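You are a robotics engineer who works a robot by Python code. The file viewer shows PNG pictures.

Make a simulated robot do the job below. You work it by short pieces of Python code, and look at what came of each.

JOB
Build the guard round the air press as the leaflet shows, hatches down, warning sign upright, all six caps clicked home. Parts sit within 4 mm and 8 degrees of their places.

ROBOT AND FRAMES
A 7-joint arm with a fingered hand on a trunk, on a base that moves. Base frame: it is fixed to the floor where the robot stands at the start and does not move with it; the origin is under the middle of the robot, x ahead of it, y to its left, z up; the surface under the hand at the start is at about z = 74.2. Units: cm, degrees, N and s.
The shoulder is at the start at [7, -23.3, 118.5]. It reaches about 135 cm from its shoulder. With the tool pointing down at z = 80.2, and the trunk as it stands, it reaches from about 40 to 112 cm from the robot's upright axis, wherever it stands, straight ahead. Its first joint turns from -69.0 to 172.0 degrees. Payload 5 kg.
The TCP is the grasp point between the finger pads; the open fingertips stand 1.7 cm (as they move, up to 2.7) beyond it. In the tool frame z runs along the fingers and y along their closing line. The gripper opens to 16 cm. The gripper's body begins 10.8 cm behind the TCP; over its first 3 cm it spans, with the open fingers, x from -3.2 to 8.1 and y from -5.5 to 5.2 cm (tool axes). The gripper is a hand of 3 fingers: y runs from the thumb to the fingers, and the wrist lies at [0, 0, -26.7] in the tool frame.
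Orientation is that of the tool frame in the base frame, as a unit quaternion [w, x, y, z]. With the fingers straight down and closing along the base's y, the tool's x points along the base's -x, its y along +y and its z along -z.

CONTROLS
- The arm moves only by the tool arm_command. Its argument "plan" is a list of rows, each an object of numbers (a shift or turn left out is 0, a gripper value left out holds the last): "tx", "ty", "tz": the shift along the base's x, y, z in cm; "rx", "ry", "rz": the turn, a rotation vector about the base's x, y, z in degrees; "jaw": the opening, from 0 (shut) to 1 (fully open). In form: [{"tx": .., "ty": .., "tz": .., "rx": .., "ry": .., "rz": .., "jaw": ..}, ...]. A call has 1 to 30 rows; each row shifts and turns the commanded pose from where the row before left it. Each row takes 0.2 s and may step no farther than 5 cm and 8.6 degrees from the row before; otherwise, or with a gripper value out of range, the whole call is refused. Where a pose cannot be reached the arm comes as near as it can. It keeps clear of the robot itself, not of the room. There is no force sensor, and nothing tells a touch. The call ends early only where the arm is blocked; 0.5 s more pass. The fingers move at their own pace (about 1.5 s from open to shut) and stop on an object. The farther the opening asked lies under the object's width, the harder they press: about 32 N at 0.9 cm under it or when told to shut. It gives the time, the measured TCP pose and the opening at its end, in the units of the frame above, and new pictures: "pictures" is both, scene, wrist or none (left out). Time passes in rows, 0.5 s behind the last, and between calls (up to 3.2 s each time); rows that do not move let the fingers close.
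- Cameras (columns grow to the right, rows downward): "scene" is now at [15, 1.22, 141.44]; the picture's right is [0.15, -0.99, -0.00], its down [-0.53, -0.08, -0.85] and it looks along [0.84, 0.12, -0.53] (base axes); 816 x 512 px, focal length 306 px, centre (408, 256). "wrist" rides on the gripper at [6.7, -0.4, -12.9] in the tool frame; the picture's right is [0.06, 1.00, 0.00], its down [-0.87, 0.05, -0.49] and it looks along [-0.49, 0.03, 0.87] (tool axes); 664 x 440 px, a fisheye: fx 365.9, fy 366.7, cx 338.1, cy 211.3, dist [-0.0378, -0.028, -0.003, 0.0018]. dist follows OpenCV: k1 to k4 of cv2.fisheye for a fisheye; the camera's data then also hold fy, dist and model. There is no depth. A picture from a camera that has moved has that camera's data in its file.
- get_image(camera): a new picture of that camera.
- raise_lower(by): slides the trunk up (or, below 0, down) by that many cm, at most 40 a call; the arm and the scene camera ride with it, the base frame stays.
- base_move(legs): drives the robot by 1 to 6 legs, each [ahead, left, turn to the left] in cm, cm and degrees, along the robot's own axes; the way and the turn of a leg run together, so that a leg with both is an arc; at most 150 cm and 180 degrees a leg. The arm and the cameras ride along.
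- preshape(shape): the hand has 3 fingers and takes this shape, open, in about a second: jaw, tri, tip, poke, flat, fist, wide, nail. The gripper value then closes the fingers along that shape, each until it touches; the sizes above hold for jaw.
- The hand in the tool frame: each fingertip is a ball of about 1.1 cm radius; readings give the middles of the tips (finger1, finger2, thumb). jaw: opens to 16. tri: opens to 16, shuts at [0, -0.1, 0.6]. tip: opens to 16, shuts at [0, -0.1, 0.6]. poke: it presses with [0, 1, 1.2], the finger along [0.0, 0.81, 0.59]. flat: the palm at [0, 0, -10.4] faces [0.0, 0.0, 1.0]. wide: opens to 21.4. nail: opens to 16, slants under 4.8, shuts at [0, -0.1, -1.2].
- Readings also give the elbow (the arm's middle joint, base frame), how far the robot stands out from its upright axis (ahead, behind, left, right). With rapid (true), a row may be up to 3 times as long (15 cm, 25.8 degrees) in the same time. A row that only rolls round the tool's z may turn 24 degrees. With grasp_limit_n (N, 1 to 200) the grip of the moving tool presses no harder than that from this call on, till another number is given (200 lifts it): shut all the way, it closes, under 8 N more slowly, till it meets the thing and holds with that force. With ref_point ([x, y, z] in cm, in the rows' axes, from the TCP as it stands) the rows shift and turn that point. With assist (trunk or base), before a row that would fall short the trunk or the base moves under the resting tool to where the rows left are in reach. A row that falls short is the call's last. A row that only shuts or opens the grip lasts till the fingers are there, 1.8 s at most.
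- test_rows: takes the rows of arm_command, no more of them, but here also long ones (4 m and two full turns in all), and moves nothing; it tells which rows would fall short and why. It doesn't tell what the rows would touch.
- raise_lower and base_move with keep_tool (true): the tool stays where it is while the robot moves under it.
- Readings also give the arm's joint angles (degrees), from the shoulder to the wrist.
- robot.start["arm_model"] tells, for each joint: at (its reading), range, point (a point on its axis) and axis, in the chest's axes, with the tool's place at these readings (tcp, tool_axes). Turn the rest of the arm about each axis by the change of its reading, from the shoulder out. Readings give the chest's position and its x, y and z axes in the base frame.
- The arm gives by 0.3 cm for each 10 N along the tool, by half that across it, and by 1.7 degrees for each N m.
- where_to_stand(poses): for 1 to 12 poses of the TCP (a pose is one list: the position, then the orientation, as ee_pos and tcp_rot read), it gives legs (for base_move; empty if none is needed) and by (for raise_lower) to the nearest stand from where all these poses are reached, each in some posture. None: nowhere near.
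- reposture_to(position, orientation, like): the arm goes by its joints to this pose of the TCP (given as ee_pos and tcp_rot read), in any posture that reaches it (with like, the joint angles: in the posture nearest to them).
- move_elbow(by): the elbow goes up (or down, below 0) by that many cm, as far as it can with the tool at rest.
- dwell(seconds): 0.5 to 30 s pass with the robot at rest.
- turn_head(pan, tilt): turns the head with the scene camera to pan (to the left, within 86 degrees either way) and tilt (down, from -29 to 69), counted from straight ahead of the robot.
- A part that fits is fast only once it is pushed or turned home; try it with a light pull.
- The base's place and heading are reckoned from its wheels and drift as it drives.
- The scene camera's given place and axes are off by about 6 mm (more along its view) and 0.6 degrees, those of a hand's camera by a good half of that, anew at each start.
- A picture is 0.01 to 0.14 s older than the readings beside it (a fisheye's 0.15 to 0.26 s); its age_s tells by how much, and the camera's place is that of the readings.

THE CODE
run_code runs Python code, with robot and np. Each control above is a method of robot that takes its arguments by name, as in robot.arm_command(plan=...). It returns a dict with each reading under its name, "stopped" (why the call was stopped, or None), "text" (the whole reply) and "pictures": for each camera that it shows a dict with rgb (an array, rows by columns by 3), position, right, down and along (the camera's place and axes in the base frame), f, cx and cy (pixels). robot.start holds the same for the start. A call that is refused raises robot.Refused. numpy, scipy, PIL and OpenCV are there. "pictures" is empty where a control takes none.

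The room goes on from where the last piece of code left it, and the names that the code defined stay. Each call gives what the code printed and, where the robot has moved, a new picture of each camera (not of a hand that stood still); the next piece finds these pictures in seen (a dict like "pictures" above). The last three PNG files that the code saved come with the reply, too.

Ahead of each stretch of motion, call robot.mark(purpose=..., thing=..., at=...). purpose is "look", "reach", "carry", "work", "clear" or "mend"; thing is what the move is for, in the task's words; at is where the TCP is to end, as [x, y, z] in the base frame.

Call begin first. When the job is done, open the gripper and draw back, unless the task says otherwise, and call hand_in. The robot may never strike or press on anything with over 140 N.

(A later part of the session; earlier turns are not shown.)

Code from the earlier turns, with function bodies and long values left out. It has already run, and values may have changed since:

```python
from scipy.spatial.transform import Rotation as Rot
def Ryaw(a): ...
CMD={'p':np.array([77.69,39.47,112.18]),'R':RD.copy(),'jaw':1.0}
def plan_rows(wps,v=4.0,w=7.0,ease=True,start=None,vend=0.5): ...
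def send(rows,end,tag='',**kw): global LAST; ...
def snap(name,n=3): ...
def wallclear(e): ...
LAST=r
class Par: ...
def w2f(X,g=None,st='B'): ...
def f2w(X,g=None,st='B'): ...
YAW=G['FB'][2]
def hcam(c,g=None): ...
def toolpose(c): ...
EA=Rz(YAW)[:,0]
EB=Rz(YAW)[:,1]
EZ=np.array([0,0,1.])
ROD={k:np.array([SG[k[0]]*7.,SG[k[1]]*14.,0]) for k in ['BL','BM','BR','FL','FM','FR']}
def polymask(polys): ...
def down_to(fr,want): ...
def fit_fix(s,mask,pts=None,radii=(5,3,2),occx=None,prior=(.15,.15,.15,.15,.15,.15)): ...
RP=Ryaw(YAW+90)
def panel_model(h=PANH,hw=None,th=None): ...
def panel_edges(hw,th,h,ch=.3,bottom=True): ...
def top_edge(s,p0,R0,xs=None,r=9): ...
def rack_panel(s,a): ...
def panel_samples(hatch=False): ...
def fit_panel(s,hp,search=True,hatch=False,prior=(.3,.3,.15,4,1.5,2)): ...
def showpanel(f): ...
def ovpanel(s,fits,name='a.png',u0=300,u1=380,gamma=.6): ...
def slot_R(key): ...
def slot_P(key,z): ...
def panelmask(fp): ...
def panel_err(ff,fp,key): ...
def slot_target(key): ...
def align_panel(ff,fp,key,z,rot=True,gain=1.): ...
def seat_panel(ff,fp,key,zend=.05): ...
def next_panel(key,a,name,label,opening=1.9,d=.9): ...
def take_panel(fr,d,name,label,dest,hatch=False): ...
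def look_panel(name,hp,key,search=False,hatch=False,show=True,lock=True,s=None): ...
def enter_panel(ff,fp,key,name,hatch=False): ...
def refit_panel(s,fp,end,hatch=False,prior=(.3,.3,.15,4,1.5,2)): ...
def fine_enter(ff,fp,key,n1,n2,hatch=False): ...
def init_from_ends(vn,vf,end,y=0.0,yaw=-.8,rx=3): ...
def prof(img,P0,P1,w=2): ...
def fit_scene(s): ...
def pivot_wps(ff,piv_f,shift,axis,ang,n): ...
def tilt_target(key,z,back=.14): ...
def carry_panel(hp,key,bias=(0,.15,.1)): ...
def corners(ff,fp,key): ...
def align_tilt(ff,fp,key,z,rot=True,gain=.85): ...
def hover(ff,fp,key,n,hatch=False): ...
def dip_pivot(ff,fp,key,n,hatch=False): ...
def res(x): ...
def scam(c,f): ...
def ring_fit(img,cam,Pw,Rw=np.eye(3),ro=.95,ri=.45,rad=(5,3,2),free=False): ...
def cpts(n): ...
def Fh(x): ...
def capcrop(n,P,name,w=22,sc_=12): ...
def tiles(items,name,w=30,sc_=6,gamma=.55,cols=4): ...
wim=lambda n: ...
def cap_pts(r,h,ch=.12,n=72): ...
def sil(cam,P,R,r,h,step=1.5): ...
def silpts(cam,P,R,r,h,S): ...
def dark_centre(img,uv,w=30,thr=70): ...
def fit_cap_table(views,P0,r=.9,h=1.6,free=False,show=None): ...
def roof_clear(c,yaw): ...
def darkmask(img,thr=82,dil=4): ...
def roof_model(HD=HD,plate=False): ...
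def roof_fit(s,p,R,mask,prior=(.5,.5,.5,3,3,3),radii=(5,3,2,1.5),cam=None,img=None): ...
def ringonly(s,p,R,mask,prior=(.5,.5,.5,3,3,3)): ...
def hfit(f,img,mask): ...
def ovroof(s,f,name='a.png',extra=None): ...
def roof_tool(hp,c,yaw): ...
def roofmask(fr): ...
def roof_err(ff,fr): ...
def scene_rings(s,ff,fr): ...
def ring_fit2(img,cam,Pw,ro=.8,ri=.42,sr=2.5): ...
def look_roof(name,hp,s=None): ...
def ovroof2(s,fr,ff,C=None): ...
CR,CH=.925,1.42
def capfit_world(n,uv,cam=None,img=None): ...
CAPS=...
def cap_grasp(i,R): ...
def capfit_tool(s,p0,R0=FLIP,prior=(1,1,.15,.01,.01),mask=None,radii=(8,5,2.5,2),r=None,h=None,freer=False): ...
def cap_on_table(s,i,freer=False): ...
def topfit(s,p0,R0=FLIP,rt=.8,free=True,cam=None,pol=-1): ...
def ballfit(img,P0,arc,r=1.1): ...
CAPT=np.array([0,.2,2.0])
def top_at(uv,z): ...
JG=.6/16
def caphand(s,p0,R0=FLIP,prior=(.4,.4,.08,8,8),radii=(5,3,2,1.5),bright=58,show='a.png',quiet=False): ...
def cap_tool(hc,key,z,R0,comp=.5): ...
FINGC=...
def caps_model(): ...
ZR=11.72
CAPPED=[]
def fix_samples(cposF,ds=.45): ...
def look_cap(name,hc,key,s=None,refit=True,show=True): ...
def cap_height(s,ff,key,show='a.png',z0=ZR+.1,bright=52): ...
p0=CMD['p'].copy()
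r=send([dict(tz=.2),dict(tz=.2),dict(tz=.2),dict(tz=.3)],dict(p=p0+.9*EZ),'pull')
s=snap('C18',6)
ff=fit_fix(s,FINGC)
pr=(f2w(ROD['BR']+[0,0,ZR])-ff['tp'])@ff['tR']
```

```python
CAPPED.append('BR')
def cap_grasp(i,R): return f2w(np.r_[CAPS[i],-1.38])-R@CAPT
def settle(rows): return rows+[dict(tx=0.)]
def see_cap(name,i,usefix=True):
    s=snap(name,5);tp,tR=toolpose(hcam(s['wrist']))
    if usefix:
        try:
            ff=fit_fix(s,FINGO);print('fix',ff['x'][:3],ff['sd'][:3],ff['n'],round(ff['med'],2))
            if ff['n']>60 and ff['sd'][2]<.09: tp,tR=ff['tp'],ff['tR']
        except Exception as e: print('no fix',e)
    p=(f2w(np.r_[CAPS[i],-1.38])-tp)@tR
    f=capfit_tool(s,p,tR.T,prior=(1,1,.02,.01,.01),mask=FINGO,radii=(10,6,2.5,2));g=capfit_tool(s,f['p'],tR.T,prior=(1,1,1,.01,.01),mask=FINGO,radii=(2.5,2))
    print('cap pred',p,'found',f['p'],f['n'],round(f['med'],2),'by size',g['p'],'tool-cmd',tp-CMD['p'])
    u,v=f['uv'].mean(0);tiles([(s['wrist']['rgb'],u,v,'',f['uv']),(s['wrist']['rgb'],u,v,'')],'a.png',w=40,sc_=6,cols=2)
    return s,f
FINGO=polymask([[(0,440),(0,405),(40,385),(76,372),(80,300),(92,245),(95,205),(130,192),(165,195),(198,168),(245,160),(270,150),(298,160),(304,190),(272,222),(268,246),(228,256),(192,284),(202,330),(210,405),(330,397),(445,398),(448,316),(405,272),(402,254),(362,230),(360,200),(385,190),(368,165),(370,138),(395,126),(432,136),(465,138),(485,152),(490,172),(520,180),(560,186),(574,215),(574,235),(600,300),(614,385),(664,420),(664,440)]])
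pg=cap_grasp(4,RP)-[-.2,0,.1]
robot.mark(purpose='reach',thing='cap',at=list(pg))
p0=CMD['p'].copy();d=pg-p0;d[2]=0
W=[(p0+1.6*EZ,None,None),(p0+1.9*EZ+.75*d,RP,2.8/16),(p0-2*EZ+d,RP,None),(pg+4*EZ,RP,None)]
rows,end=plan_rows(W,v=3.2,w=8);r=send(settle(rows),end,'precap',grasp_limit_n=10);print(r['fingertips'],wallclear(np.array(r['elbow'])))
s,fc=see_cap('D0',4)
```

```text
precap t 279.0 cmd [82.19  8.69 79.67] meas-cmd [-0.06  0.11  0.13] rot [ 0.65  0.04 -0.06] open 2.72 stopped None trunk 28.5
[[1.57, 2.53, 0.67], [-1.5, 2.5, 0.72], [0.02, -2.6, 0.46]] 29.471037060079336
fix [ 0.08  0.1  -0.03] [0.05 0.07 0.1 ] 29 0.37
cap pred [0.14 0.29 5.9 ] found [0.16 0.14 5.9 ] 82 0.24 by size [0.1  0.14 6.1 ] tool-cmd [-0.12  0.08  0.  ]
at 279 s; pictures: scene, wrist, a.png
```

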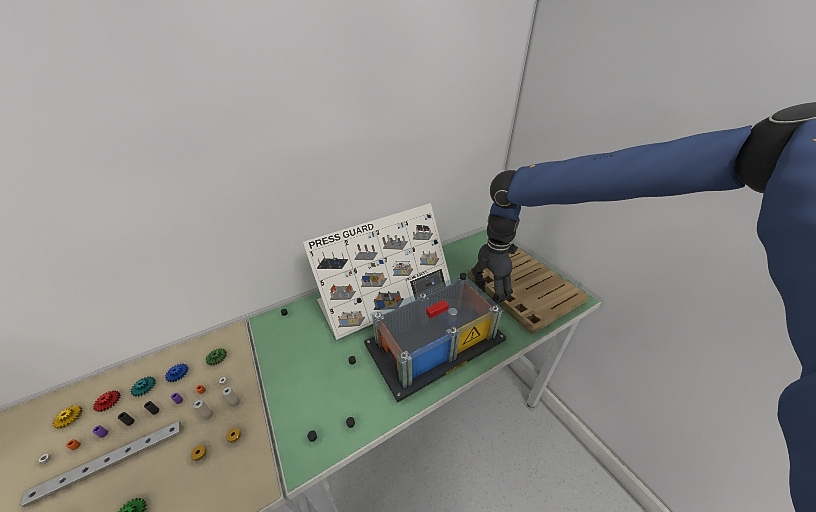

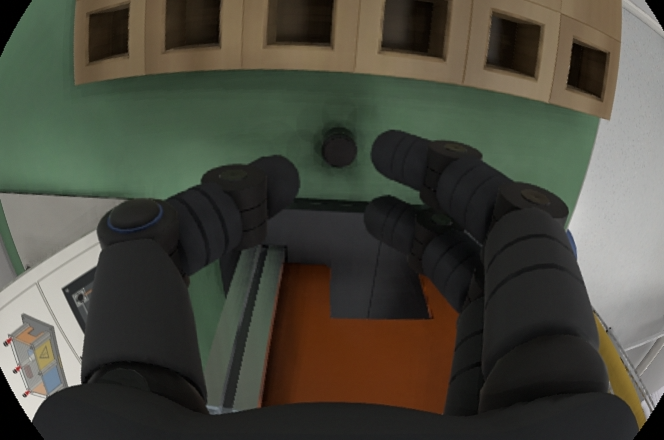

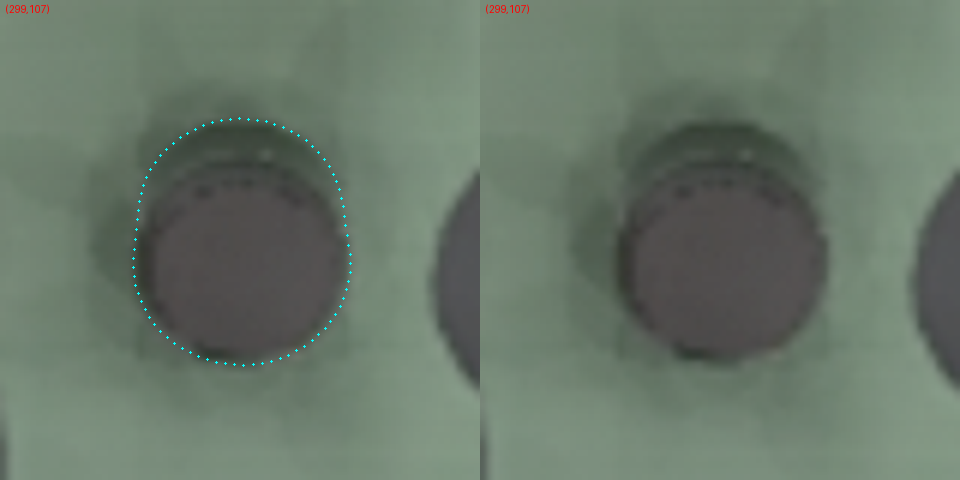

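```python
def down_grip(fc,name,extra=.12):
    e0=LAST['ee_pos'][2]-CMD['p'][2]
    rows,end=plan_rows(down_to(fc,CAPT-[0,0,extra]),v=1.5);r=send(rows,end,'down');print('extra z error',r['ee_pos'][2]-CMD['p'][2]-e0)
    s=snap(name,4);f=topfit(s,np.r_[CAPT[:2],2.02-CH],rt=.77);print('top',f['p'],round(f['rt'],3),f['n'])
    return s,f
def close_cap():
    r=send([dict(jaw=JG)]*4,dict(jaw=JG),'grip',grasp_limit_n=10);print(r['fingertips'])
def lift_cap(name,key,R):
    robot.mark(purpose='carry',thing='cap',at=list(f2w(ROD[key]+[0,0,ZR])-R@CAPT))
    r=send([dict(tz=.5),dict(tz=.8),dict(tz=1.2),dict(tz=1.5)],dict(p=CMD['p']+4*EZ),'lift');print(r['fingertips'])
    s=snap(name,6);return s,caphand(s,np.array([0,.25,2.0]))
fc['p'][2]=5.95
s,f=down_grip(fc,'D1')
assert np.abs(f['p'][:2]-CAPT[:2]).max()<.3
close_cap()
RBM=Ryaw(YAW+35)
s,hc=lift_cap('D2','BM',RBM)
```

```text
down t 280.2 cmd [82.27  8.53 75.6 ] meas-cmd [-0.03  0.09  0.33] rot [0.65 0.04 0.19] open 2.72 stopped None trunk 28.5
extra z error 0.20000000000000284
top [-0.07  0.25  0.6 ] 0.764 45
grip t 281.7 cmd [82.27  8.53 75.6 ] meas-cmd [-0.07  0.07  0.23] rot [ 0.57 -0.04 -0.06] open 1.36 stopped None trunk 28.5
[[1.44, 1.44, 0.5], [-1.5, 1.51, 0.61], [0.07, -1.39, 0.29]]
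lift t 283.0 cmd [82.27  8.53 79.6 ] meas-cmd [-0.02  0.04  0.19] rot [0.65 0.04 0.1 ] open 1.12 stopped None trunk 28.5
[[1.44, 1.44, 0.5], [-1.5, 1.51, 0.61], [0.07, -1.39, 0.29]]
cap foot [-0.03  0.32  2.  ] tilt [ 0.85 -0.51] sd [0.09 0.02 0.08 2.85 6.05] 14 0.09
at 283 s; pictures: scene, wrist, a.png
```

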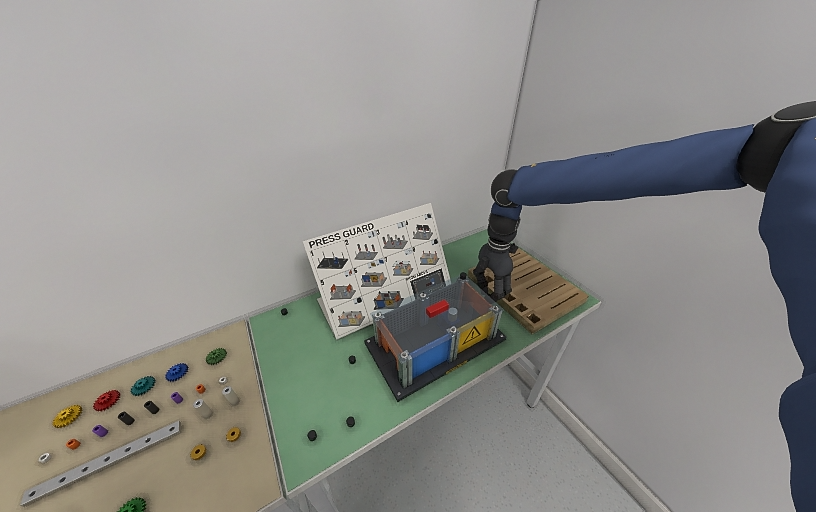

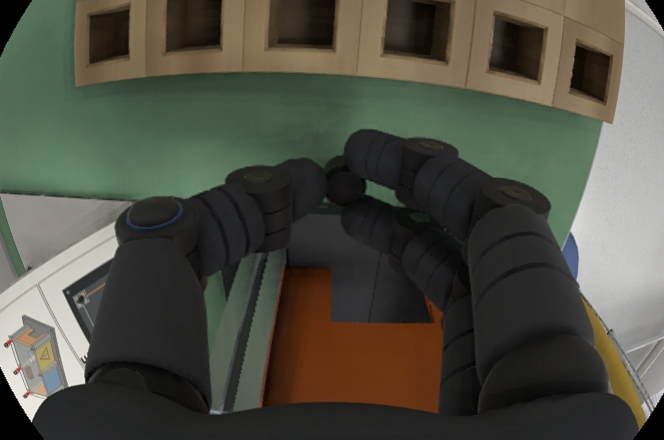

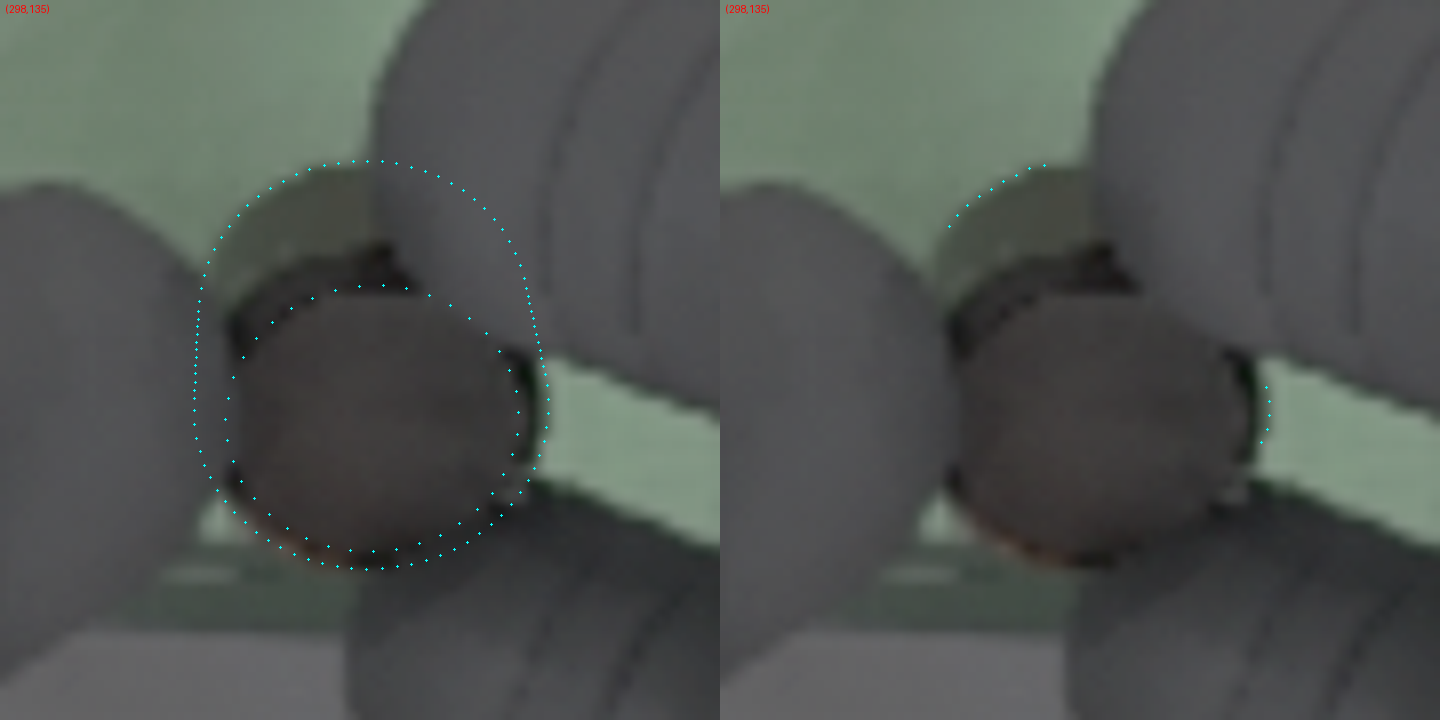

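```python
def carry_cap(hc,key,R0,name,bias=(-.25,0,.1),via=None,v=3.6):
    tp,tR=cap_tool(hc,key,13.5,R0);tp=tp-bias
    p0=CMD['p'].copy();d=tp-p0;d[2]=0;L=np.linalg.norm(d);zt=tp[2]+2.1
    dR=Rot.from_matrix(tR@CMD['R'].T).as_rotvec();Rf=lambda f:Rot.from_rotvec(f*dR).as_matrix()@CMD['R']
    W=via(zt,Rf) if via else [(np.r_[p0[:2],zt-2.2],None,None),(np.r_[p0[:2]+d[:2]*min(.3,2.5/L),zt],Rf(.1),None)]
    W+=[(np.r_[tp[:2]-d[:2]*min(.2,2/L),zt],Rf(.95),None),(tp+.9*EZ,tR,None),(tp,None,None)]
    rows,end=plan_rows(W,v=v,w=7.5);r=send(settle(rows),end,'over'+key);print(r['fingertips'],r['joint angles'],'wall',wallclear(np.array(r['elbow'])))
    return look_cap(name,hc,key,refit=False)
s,hc,ff=carry_cap(hc,'BM',RBM,'D3')
h2=caphand(s,hc['p'],hc['R'],prior=(.15,.15,.05,3,3),radii=(3,2,1.5),bright=52,show='b.png')
```

```text
overBM t 286.1 cmd [83.52 30.22 90.55] meas-cmd [0.13 0.16 0.24] rot [ 0.46 -0.12  0.16] open 0.92 stopped None trunk 28.5
[[1.44, 1.44, 0.5], [-1.53, 1.37, 0.58], [0.02, -1.43, 0.39]] [105.9, 27.8, -112.7, 103.7, -71.8, 10.3, 13.7] wall 36.654978558657305
fix [-0.03  0.07 -0.04] sd [0.05 0.05 0.04] 85 0.32 tool-cmd [-0.03  0.12  0.13] | foot [ 0.24  0.09 13.53] lean [-0.76 -0.11]
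cap foot [-0.02  0.38  2.  ] tilt [-0.76 -0.54] sd [0.04 0.02 0.05 1.89 2.53] 18 0.07
at 286 s; pictures: scene, wrist, a.png, b.png
```

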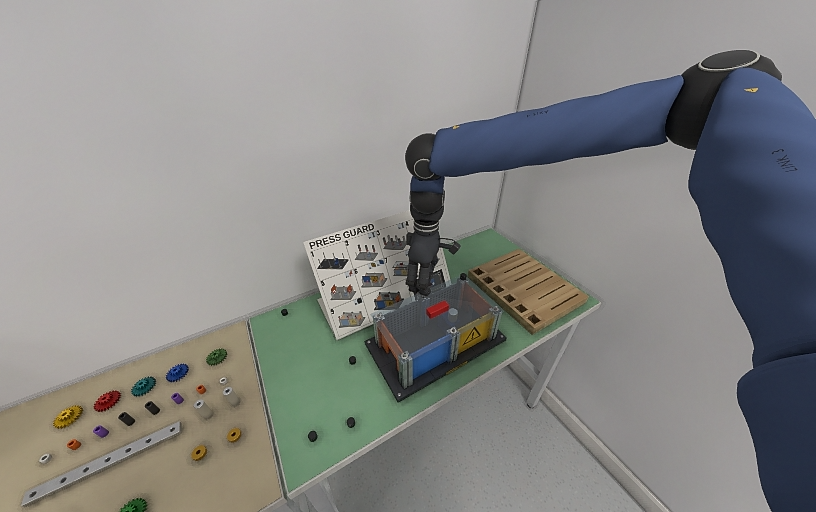

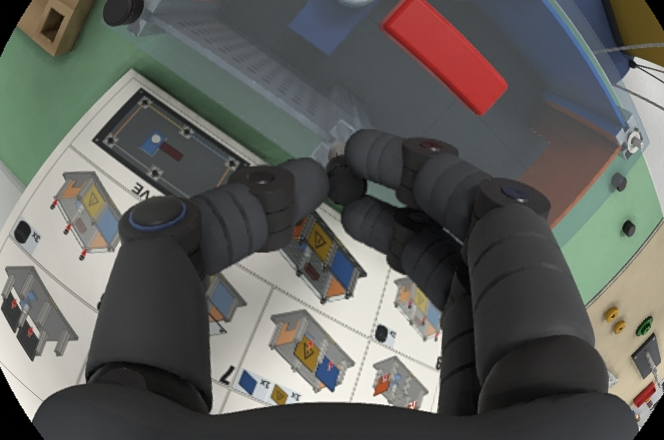

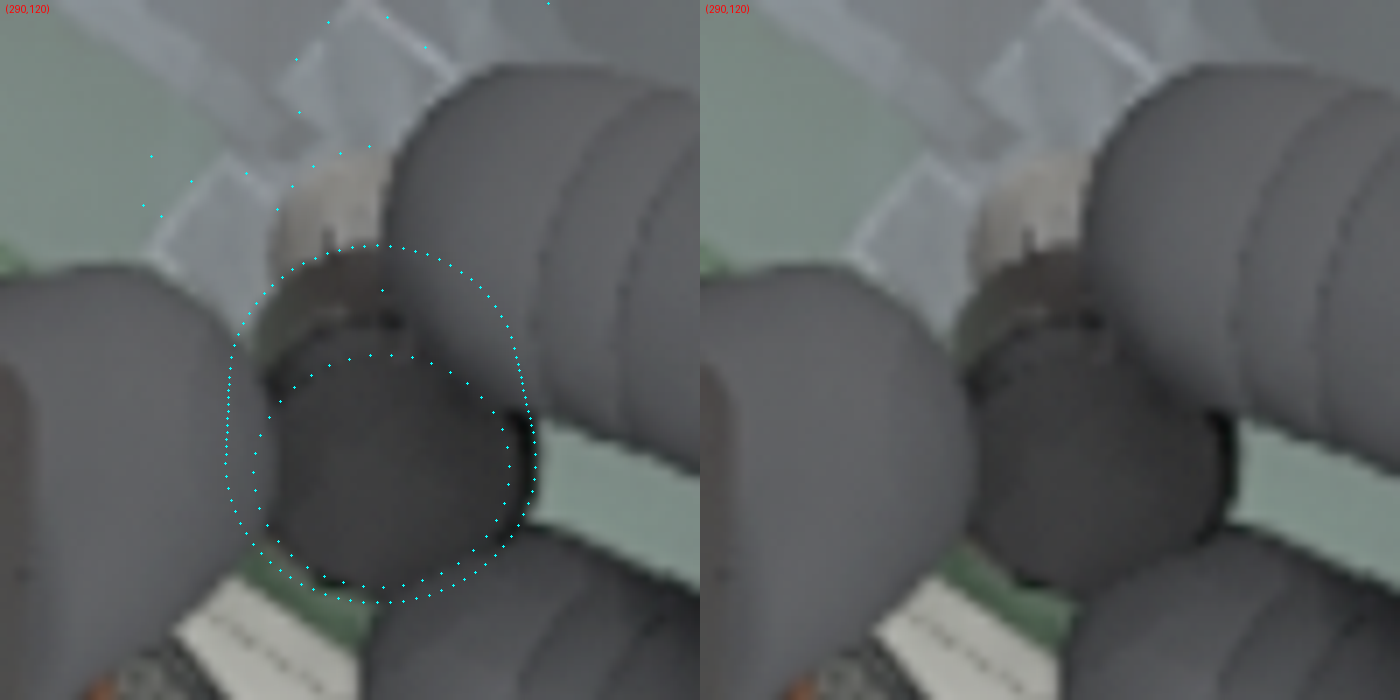

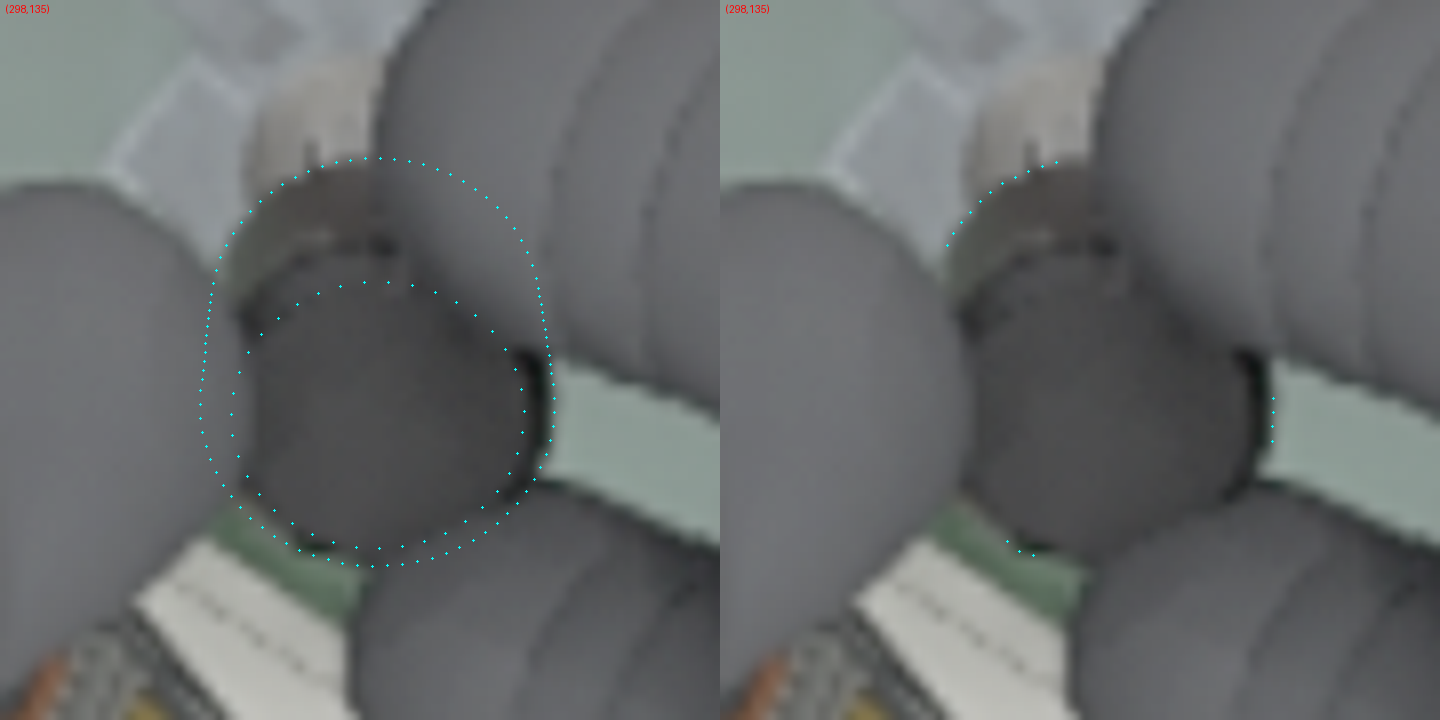

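```python
hc=caphand(s,h2['p']+[0,0,.06],h2['R'],prior=(.15,.15,.08,3,3),radii=(3,2,1.5),bright=52,show=None)
def hover_cap(s,hc,ff,key,name,z=12.85):
    e=w2f(ff['tp']+ff['tR']@hc['p'])-ROD[key];print('err',e)
    p1=CMD['p']-e[0]*EA-e[1]*EB-(e[2]-z)*EZ
    rows,end=plan_rows([(p1+.5*(e[2]-z)*EZ,None,None),(p1,None,None)],v=.45,ease=False);r=send(settle(rows),end,'hover');print(r['fingertips'])
    return look_cap(name,hc,key,refit=False)
s,hc,ff=hover_cap(s,hc,ff,'BM','D4')
```

```text
cap foot [-0.03  0.39  2.05] tilt [-0.79 -0.18] sd [0.05 0.02 0.08 1.69 2.63] 18 0.08
err [ 0.2   0.15 13.48]
hover t 286.9 cmd [83.34 30.04 89.92] meas-cmd [0.01 0.11 0.07] rot [ 0.5  -0.23  0.16] open 0.92 stopped None trunk 28.5
[[1.44, 1.44, 0.5], [-1.53, 1.37, 0.58], [0.02, -1.43, 0.39]]
fix [-0.04 -0.05 -0.14] sd [0.05 0.06 0.04] 75 0.35 tool-cmd [-0.14  0.18  0.18] | foot [-0.1   0.08 12.9 ] lean [ 0.46 -1.38]
at 287 s; pictures: scene, wrist, a.png
```

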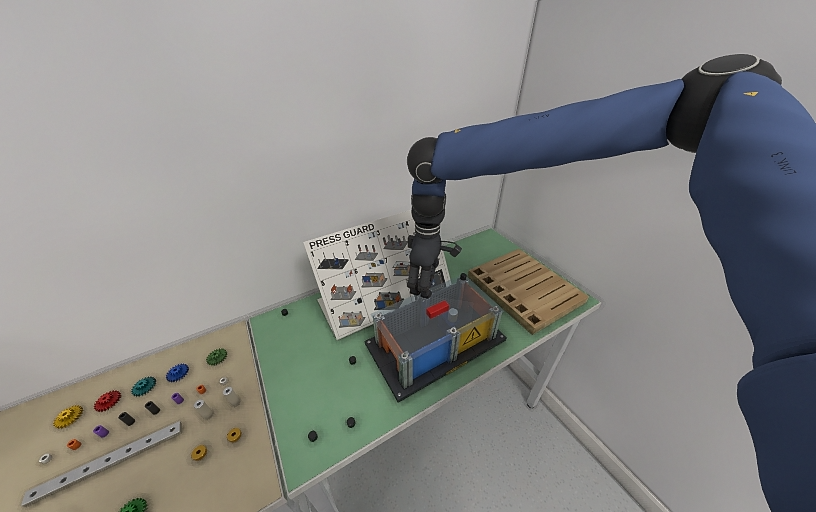

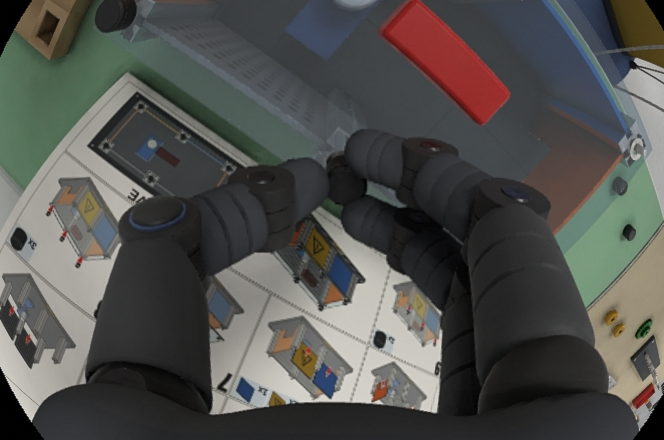

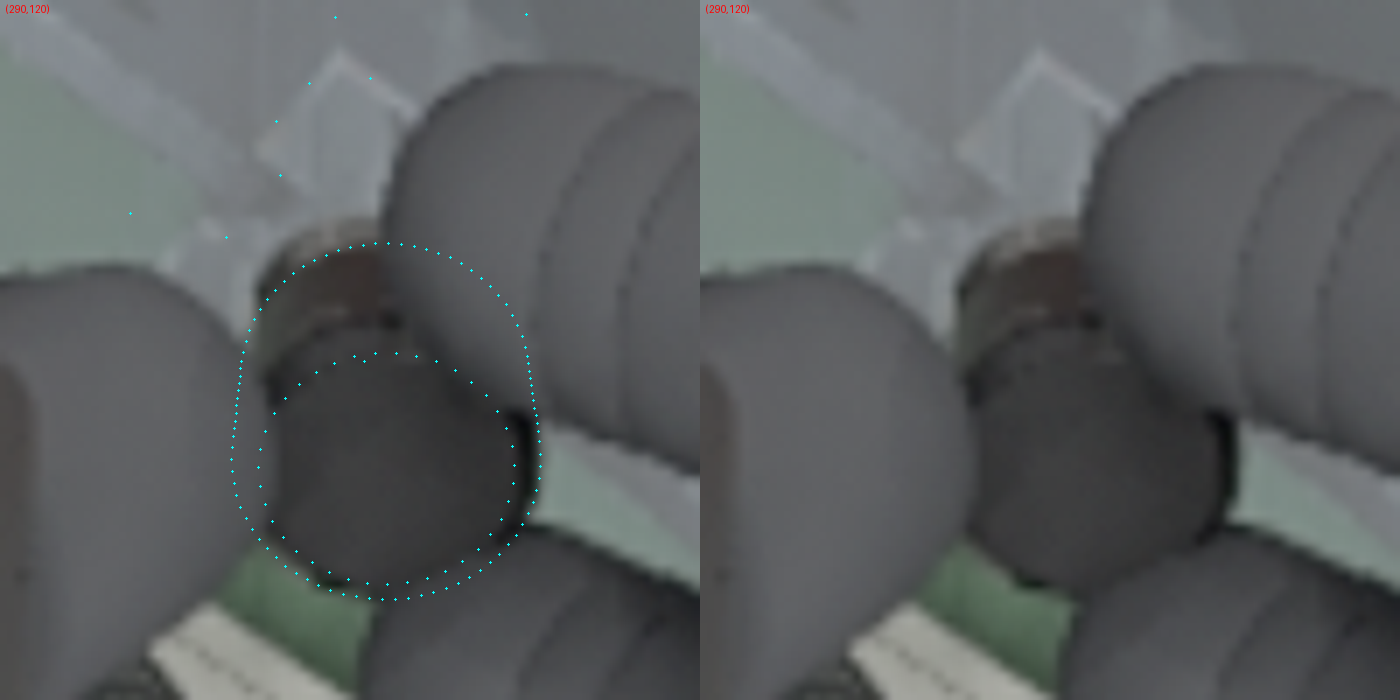

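```python
def engage_cap(hc,ff,key,name,z=12.1):
    e=ff['e'];p1=CMD['p']+.85*(-e[0]*EA-e[1]*EB);h=e[2]-z
    rows=plan_rows([(p1-.08*EZ,None,None)],v=1,ease=False)
    r2,end=plan_rows([(p1-h*EZ,None,None)],v=.3,ease=False,start=rows[1])
    r=send(settle(rows[0]+r2),end,'engage');print(r['fingertips'])
    return look_cap(name,hc,key,refit=False)
s,hc,ff=engage_cap(hc,ff,'BM','D5')
```

```text
engage t 288.1 cmd [83.43 29.98 89.12] meas-cmd [-0.01  0.13  0.13] rot [ 0.5  -0.23  0.16] open 0.91 stopped None trunk 28.5
[[1.44, 1.44, 0.5], [-1.5, 1.5, 0.62], [0.03, -1.32, 0.43]]
fix [ 0.    0.01 -0.13] sd [0.05 0.05 0.04] 71 0.31 tool-cmd [-0.12  0.11  0.21] | foot [-0.   -0.06 12.13] lean [ 0.41 -1.34]
at 288 s; pictures: scene, wrist, a.png
```

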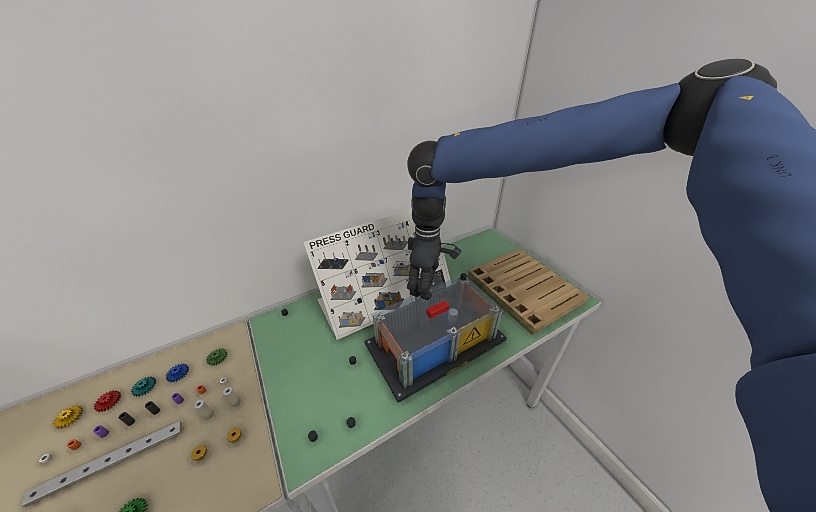

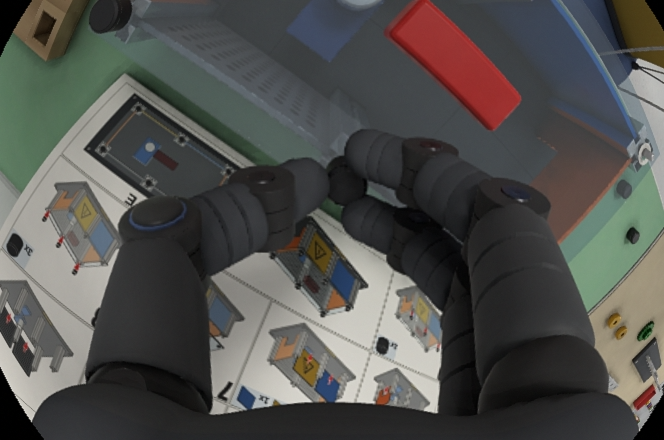

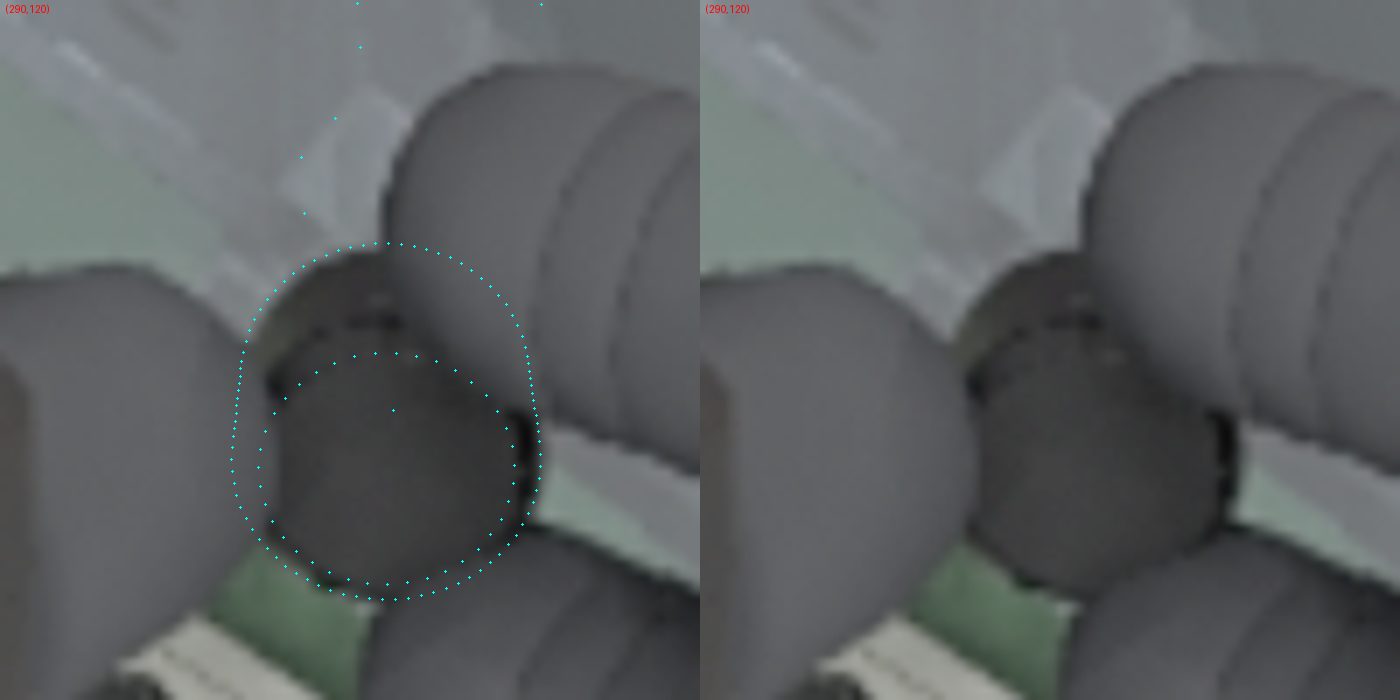

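```python
def seat_in_tool(name,key,show=None,n=5,mask=None,z0=None):
    s=snap(name,n);ff=fit_fix(s,FINGC|FINGO if mask is None else mask);pr=(f2w(ROD[key]+[0,0,ZR])-ff['tp'])@ff['tR'];print(name,'seat in tool',pr,'tool-cmd',ff['tp']-CMD['p'],ff['n'])
    x=cap_height(s,ff,key,show,z0=ZR+.1 if z0 is None else z0);return pr,x
def click_cap(hc,ff,key,name):
    zs=hc['p'][2]+ff['e'][2]-ZR;up=3.2-zs;p0=CMD['p'].copy()
    robot.mark(purpose='work',thing='cap',at=list(p0+(up-1.3)*EZ))
    send([dict(jaw=1.8/16),dict(tz=up/2),dict(tz=up/2)],dict(p=p0+up*EZ,jaw=1.8/16),'loose',grasp_limit_n=200)
    pr,x=seat_in_tool(name+'a',key,'c.png')
    assert abs(x[2]-.08)<.22 and pr[2]>2.95
    p1=CMD['p'].copy();h=pr[2]-2.96+1.05
    r=send([dict(jaw=0)]+[dict(tz=-h*f) for f in (.3,.28,.24,.18)],dict(p=p1-h*EZ,jaw=0),'click');print(r['fingertips'])
    seat_in_tool(name+'b',key)
    p2=p1-(pr[2]-1.9)*EZ;u=p1[2]-.05-CMD['p'][2];dn=p1[2]-.05-p2[2]
    send([dict(tz=u),dict(jaw=1.9/16),dict(tz=-dn*.6),dict(tz=-dn*.4)],dict(p=p2,jaw=1.9/16),'reopen')
    pr,x=seat_in_tool(name+'c',key,'b.png')
    r=send([dict(jaw=JG)]*3,dict(jaw=JG),'light',grasp_limit_n=3.5);print(r['fingertips'])
    pr,x=seat_in_tool(name+'d',key)
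    r=send([dict(tz=.2),dict(tz=.2),dict(tz=.2),dict(tz=.3)],dict(p=CMD['p']+.9*EZ),'pull');print(r['fingertips'])
    return seat_in_tool(name+'e',key,'a.png',z0=ZR+.3)
pr,x=click_cap(hc,ff,'BM','D6')
```

```text
loose t 289.7 cmd [83.43 29.98 89.85] meas-cmd [0.01 0.06 0.07] rot [ 0.5  -0.23  0.16] open 1.93 stopped None trunk 28.5
D6a seat in tool [-0.06  0.5   3.08] tool-cmd [-0.05  0.06  0.09] 74
BM cap offset [ 0.02 -0.02  0.09] 69
click t 291.8 cmd [83.43 29.98 88.68] meas-cmd [-0.07  0.19  1.16] rot [ 0.82 -0.1   0.31] open 0.01 stopped None trunk 28.5
[[1.51, 0.83, 0.53], [-1.5, 0.87, 0.64], [0.09, -0.55, 0.25]]
D6b seat in tool [0.03 0.28 2.9 ] tool-cmd [-0.14  0.27  1.09] 73
BM cap offset [ 0.    0.   -0.03] 11
reopen t 293.6 cmd [83.43 29.98 88.67] meas-cmd [-0.04  0.03  0.26] rot [ 0.35 -0.16  0.2 ] open 1.98 stopped None trunk 28.5
D6c seat in tool [-0.12  0.5   2.14] tool-cmd [-0.11  0.03  0.33] 72
BM cap offset [ 0.   -0.    0.01] 72
light t 299.2 cmd [83.43 29.98 88.67] meas-cmd [-0.02  0.26  0.14] rot [ 0.46 -0.12  0.2 ] open 1.28 stopped None trunk 28.5
[[1.46, 1.51, 0.65], [-1.52, 1.68, 0.75], [-0.03, -1.6, 0.34]]
D6d seat in tool [-0.09  0.44  1.99] tool-cmd [-0.12  0.09  0.18] 70
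BM cap offset [0.01 0.   0.  ] 45
pull t 302.0 cmd [83.43 29.98 89.57] meas-cmd [-0.03 -0.01  0.19] rot [ 0.35 -0.16  0.2 ] open 1.12 stopped None trunk 28.5
[[1.55, 1.44, 0.64], [-1.43, 1.46, 0.56], [-0.01, -1.53, 0.38]]
D6e seat in tool [-0.21  0.42  2.81] tool-cmd [-0.23  0.01  0.1 ] 79
BM cap offset [0. 0. 0.] 44
at 302 s; pictures: scene, wrist, c.png, b.png, a.png
```

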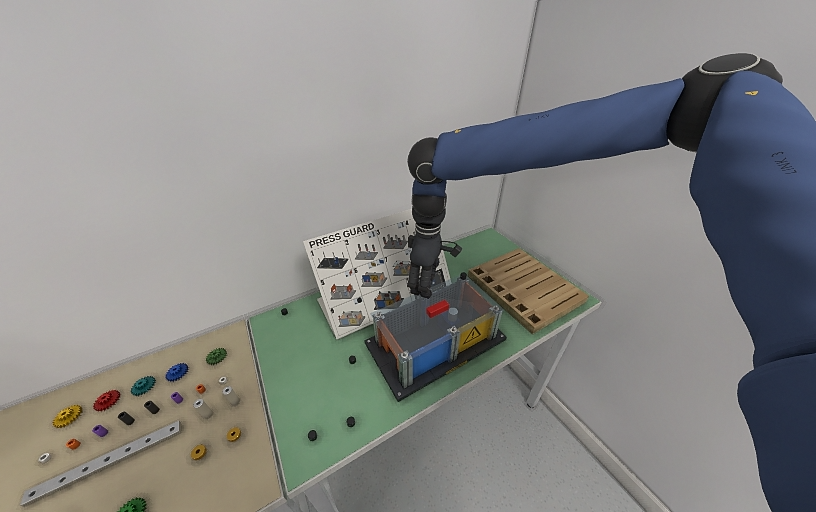

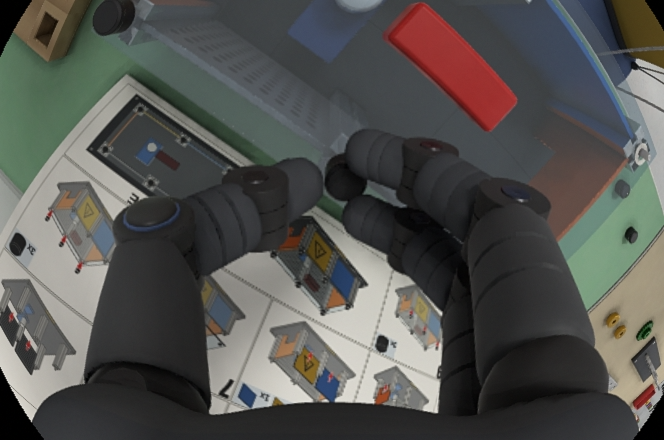

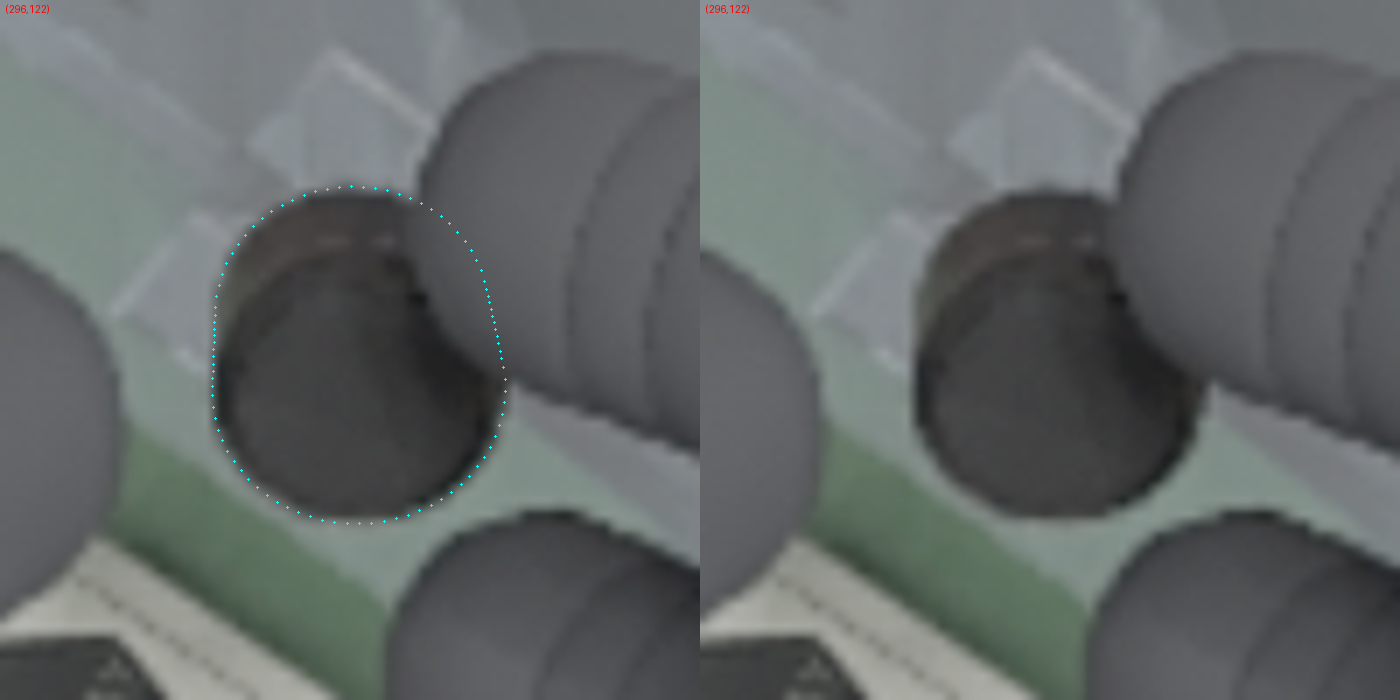

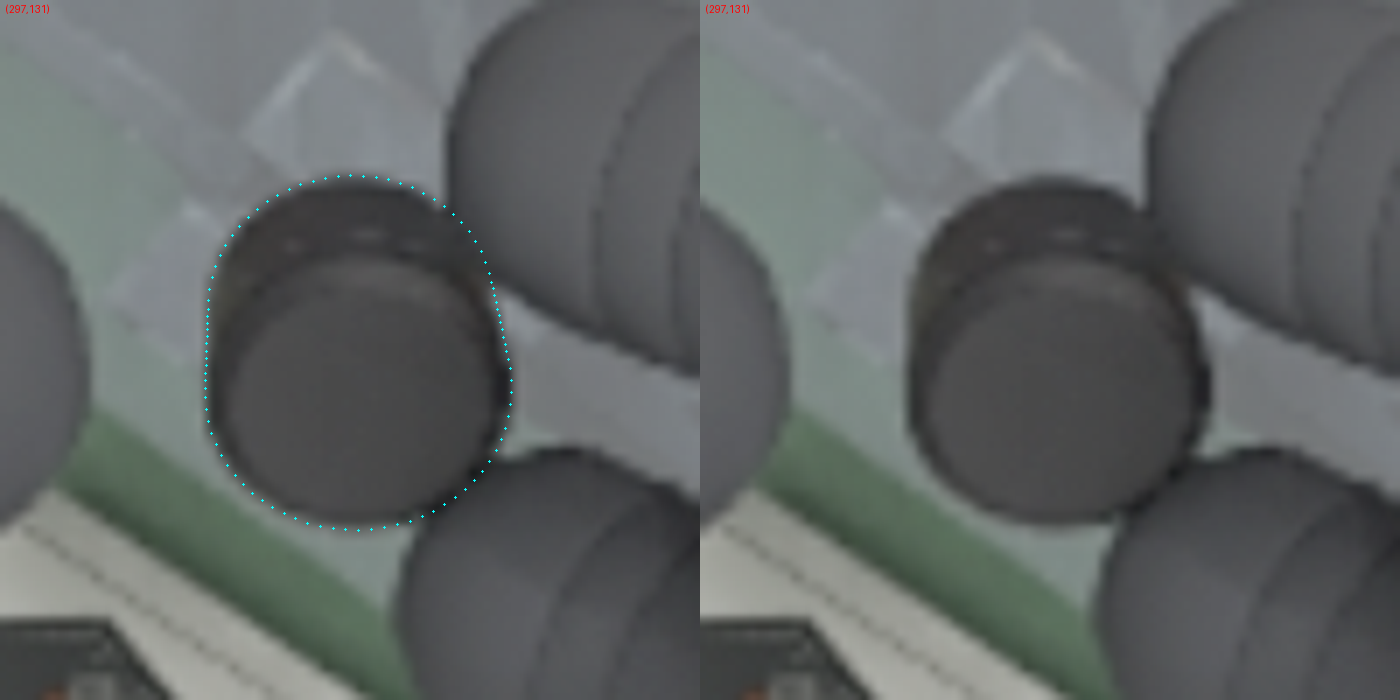

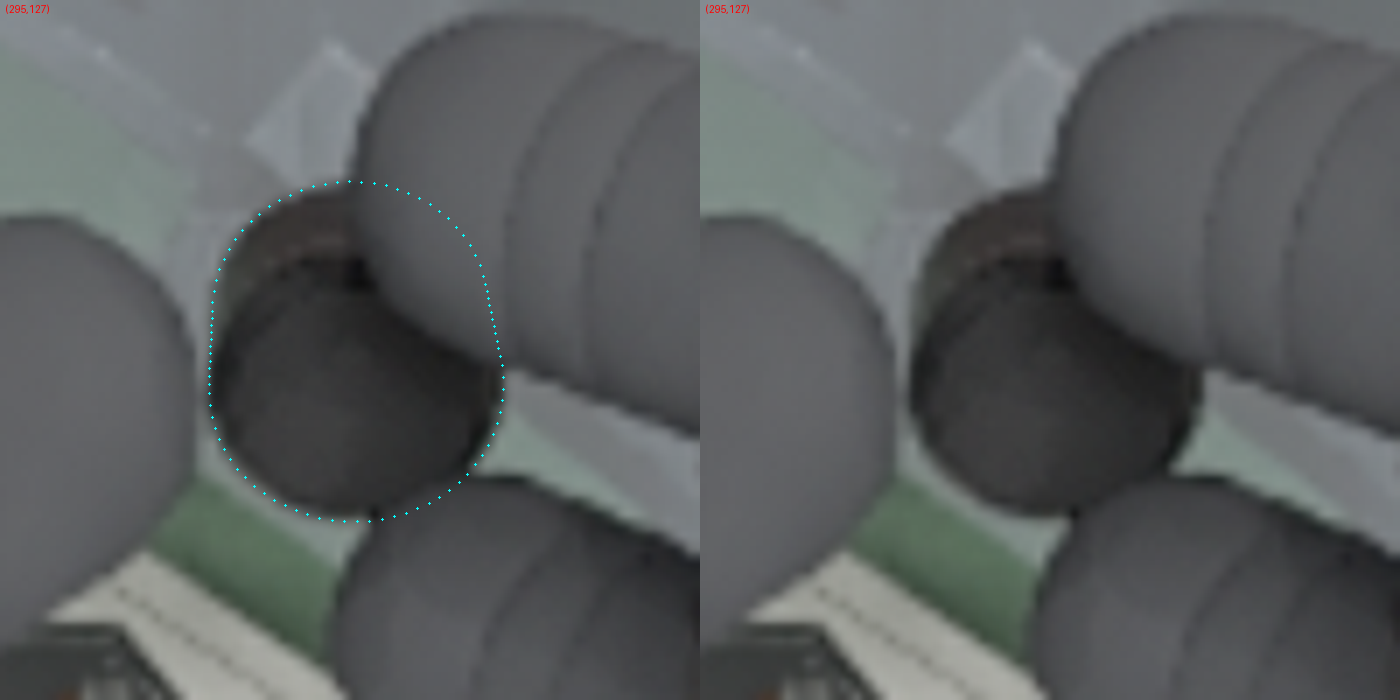

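```python
tiles([(wim('D6d'),345,182,'D6d'),(wim('C17'),345,182,'C17'),(wim('C13'),345,182,'C13'),(wim('D5'),345,182,'D5')],'a.png',w=40,sc_=7,cols=2,gamma=.6)
```

```text
at 302 s; pictures: a.png
```

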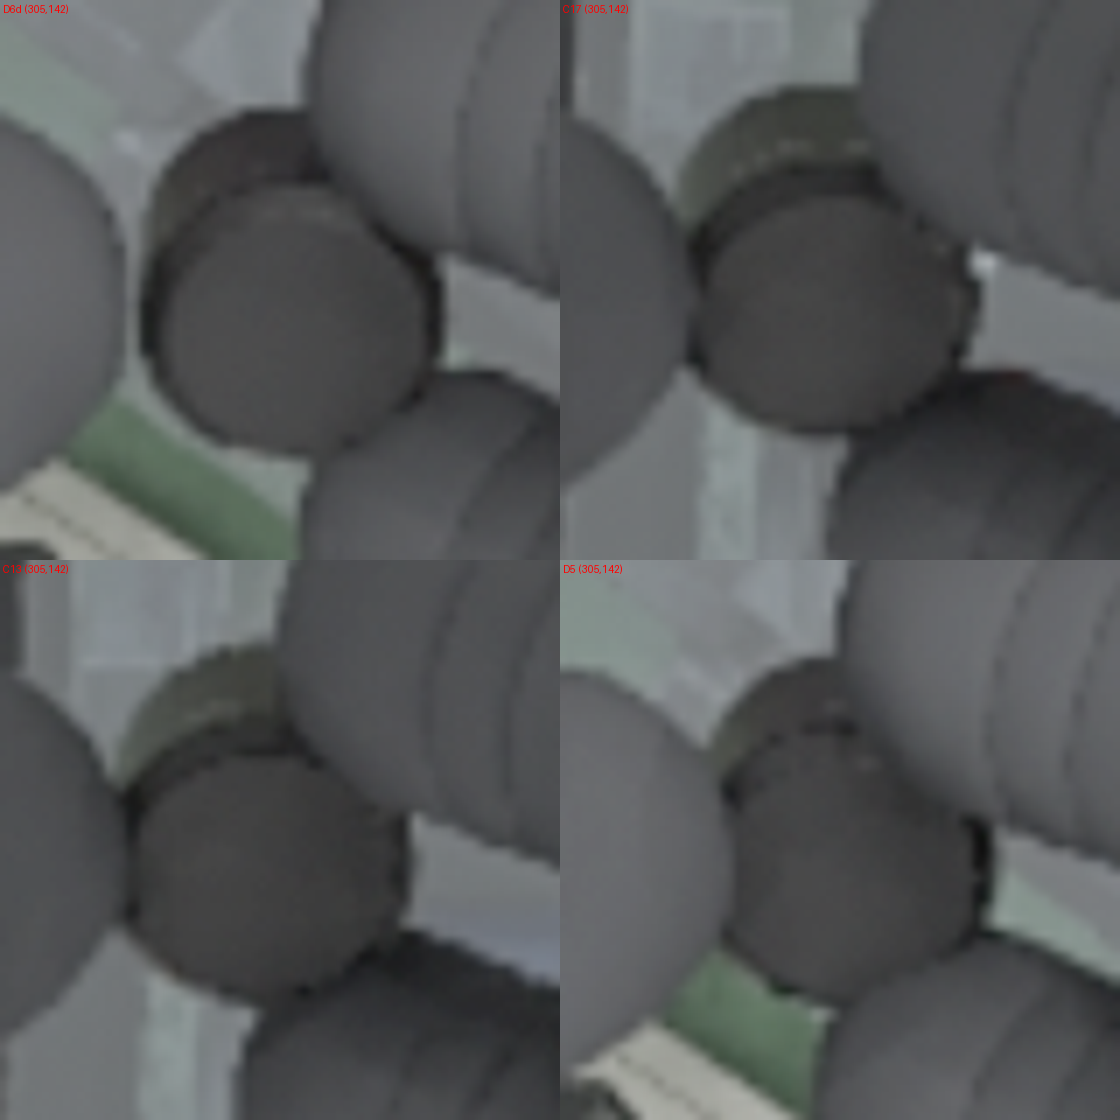

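```python
def pull_check(key,name,pr,opened=False,lim=5):
    d=CMD['R']@np.r_[pr[:2]-[0,.2],0];p2=CMD['p']+d-(pr[2]-1.95)*EZ;dz=p2[2]-CMD['p'][2]
    if not opened:
        send([dict(jaw=1.8/16,tx=d[0],ty=d[1]),dict(tz=dz*.3),dict(tz=dz*.4),dict(tz=dz*.3)],dict(p=p2,jaw=1.8/16),'reopen')
    r=send([dict(jaw=JG,tz=0.001),dict(tz=-.001),dict(tz=.001),dict(tz=-.001)],dict(jaw=JG),'light',grasp_limit_n=lim);print(r['fingertips'])
    return seat_in_tool(name+'d',key,'b.png')
robot.mark(purpose='work',thing='cap',at=list(CMD['p']))
pr,x=pull_check('BM','D7',pr)
```

```text
reopen t 303.3 cmd [83.44 30.29 88.71] meas-cmd [-0.19  0.08  0.27] rot [ 0.35 -0.16  0.2 ] open 1.73 stopped None trunk 28.5
light t 304.7 cmd [83.44 30.29 88.71] meas-cmd [-0.18  0.08  0.25] rot [ 0.35 -0.16  0.2 ] open 0.79 stopped None trunk 28.5
[[1.56, 1.48, 0.58], [-1.51, 1.4, 0.61], [-0.03, -1.6, 0.51]]
D7d seat in tool [0.04 0.22 1.98] tool-cmd [-0.19  0.04  0.14] 72
BM cap offset [ 0.01 -0.   -0.  ] 34
at 305 s; pictures: scene, wrist, b.png
```

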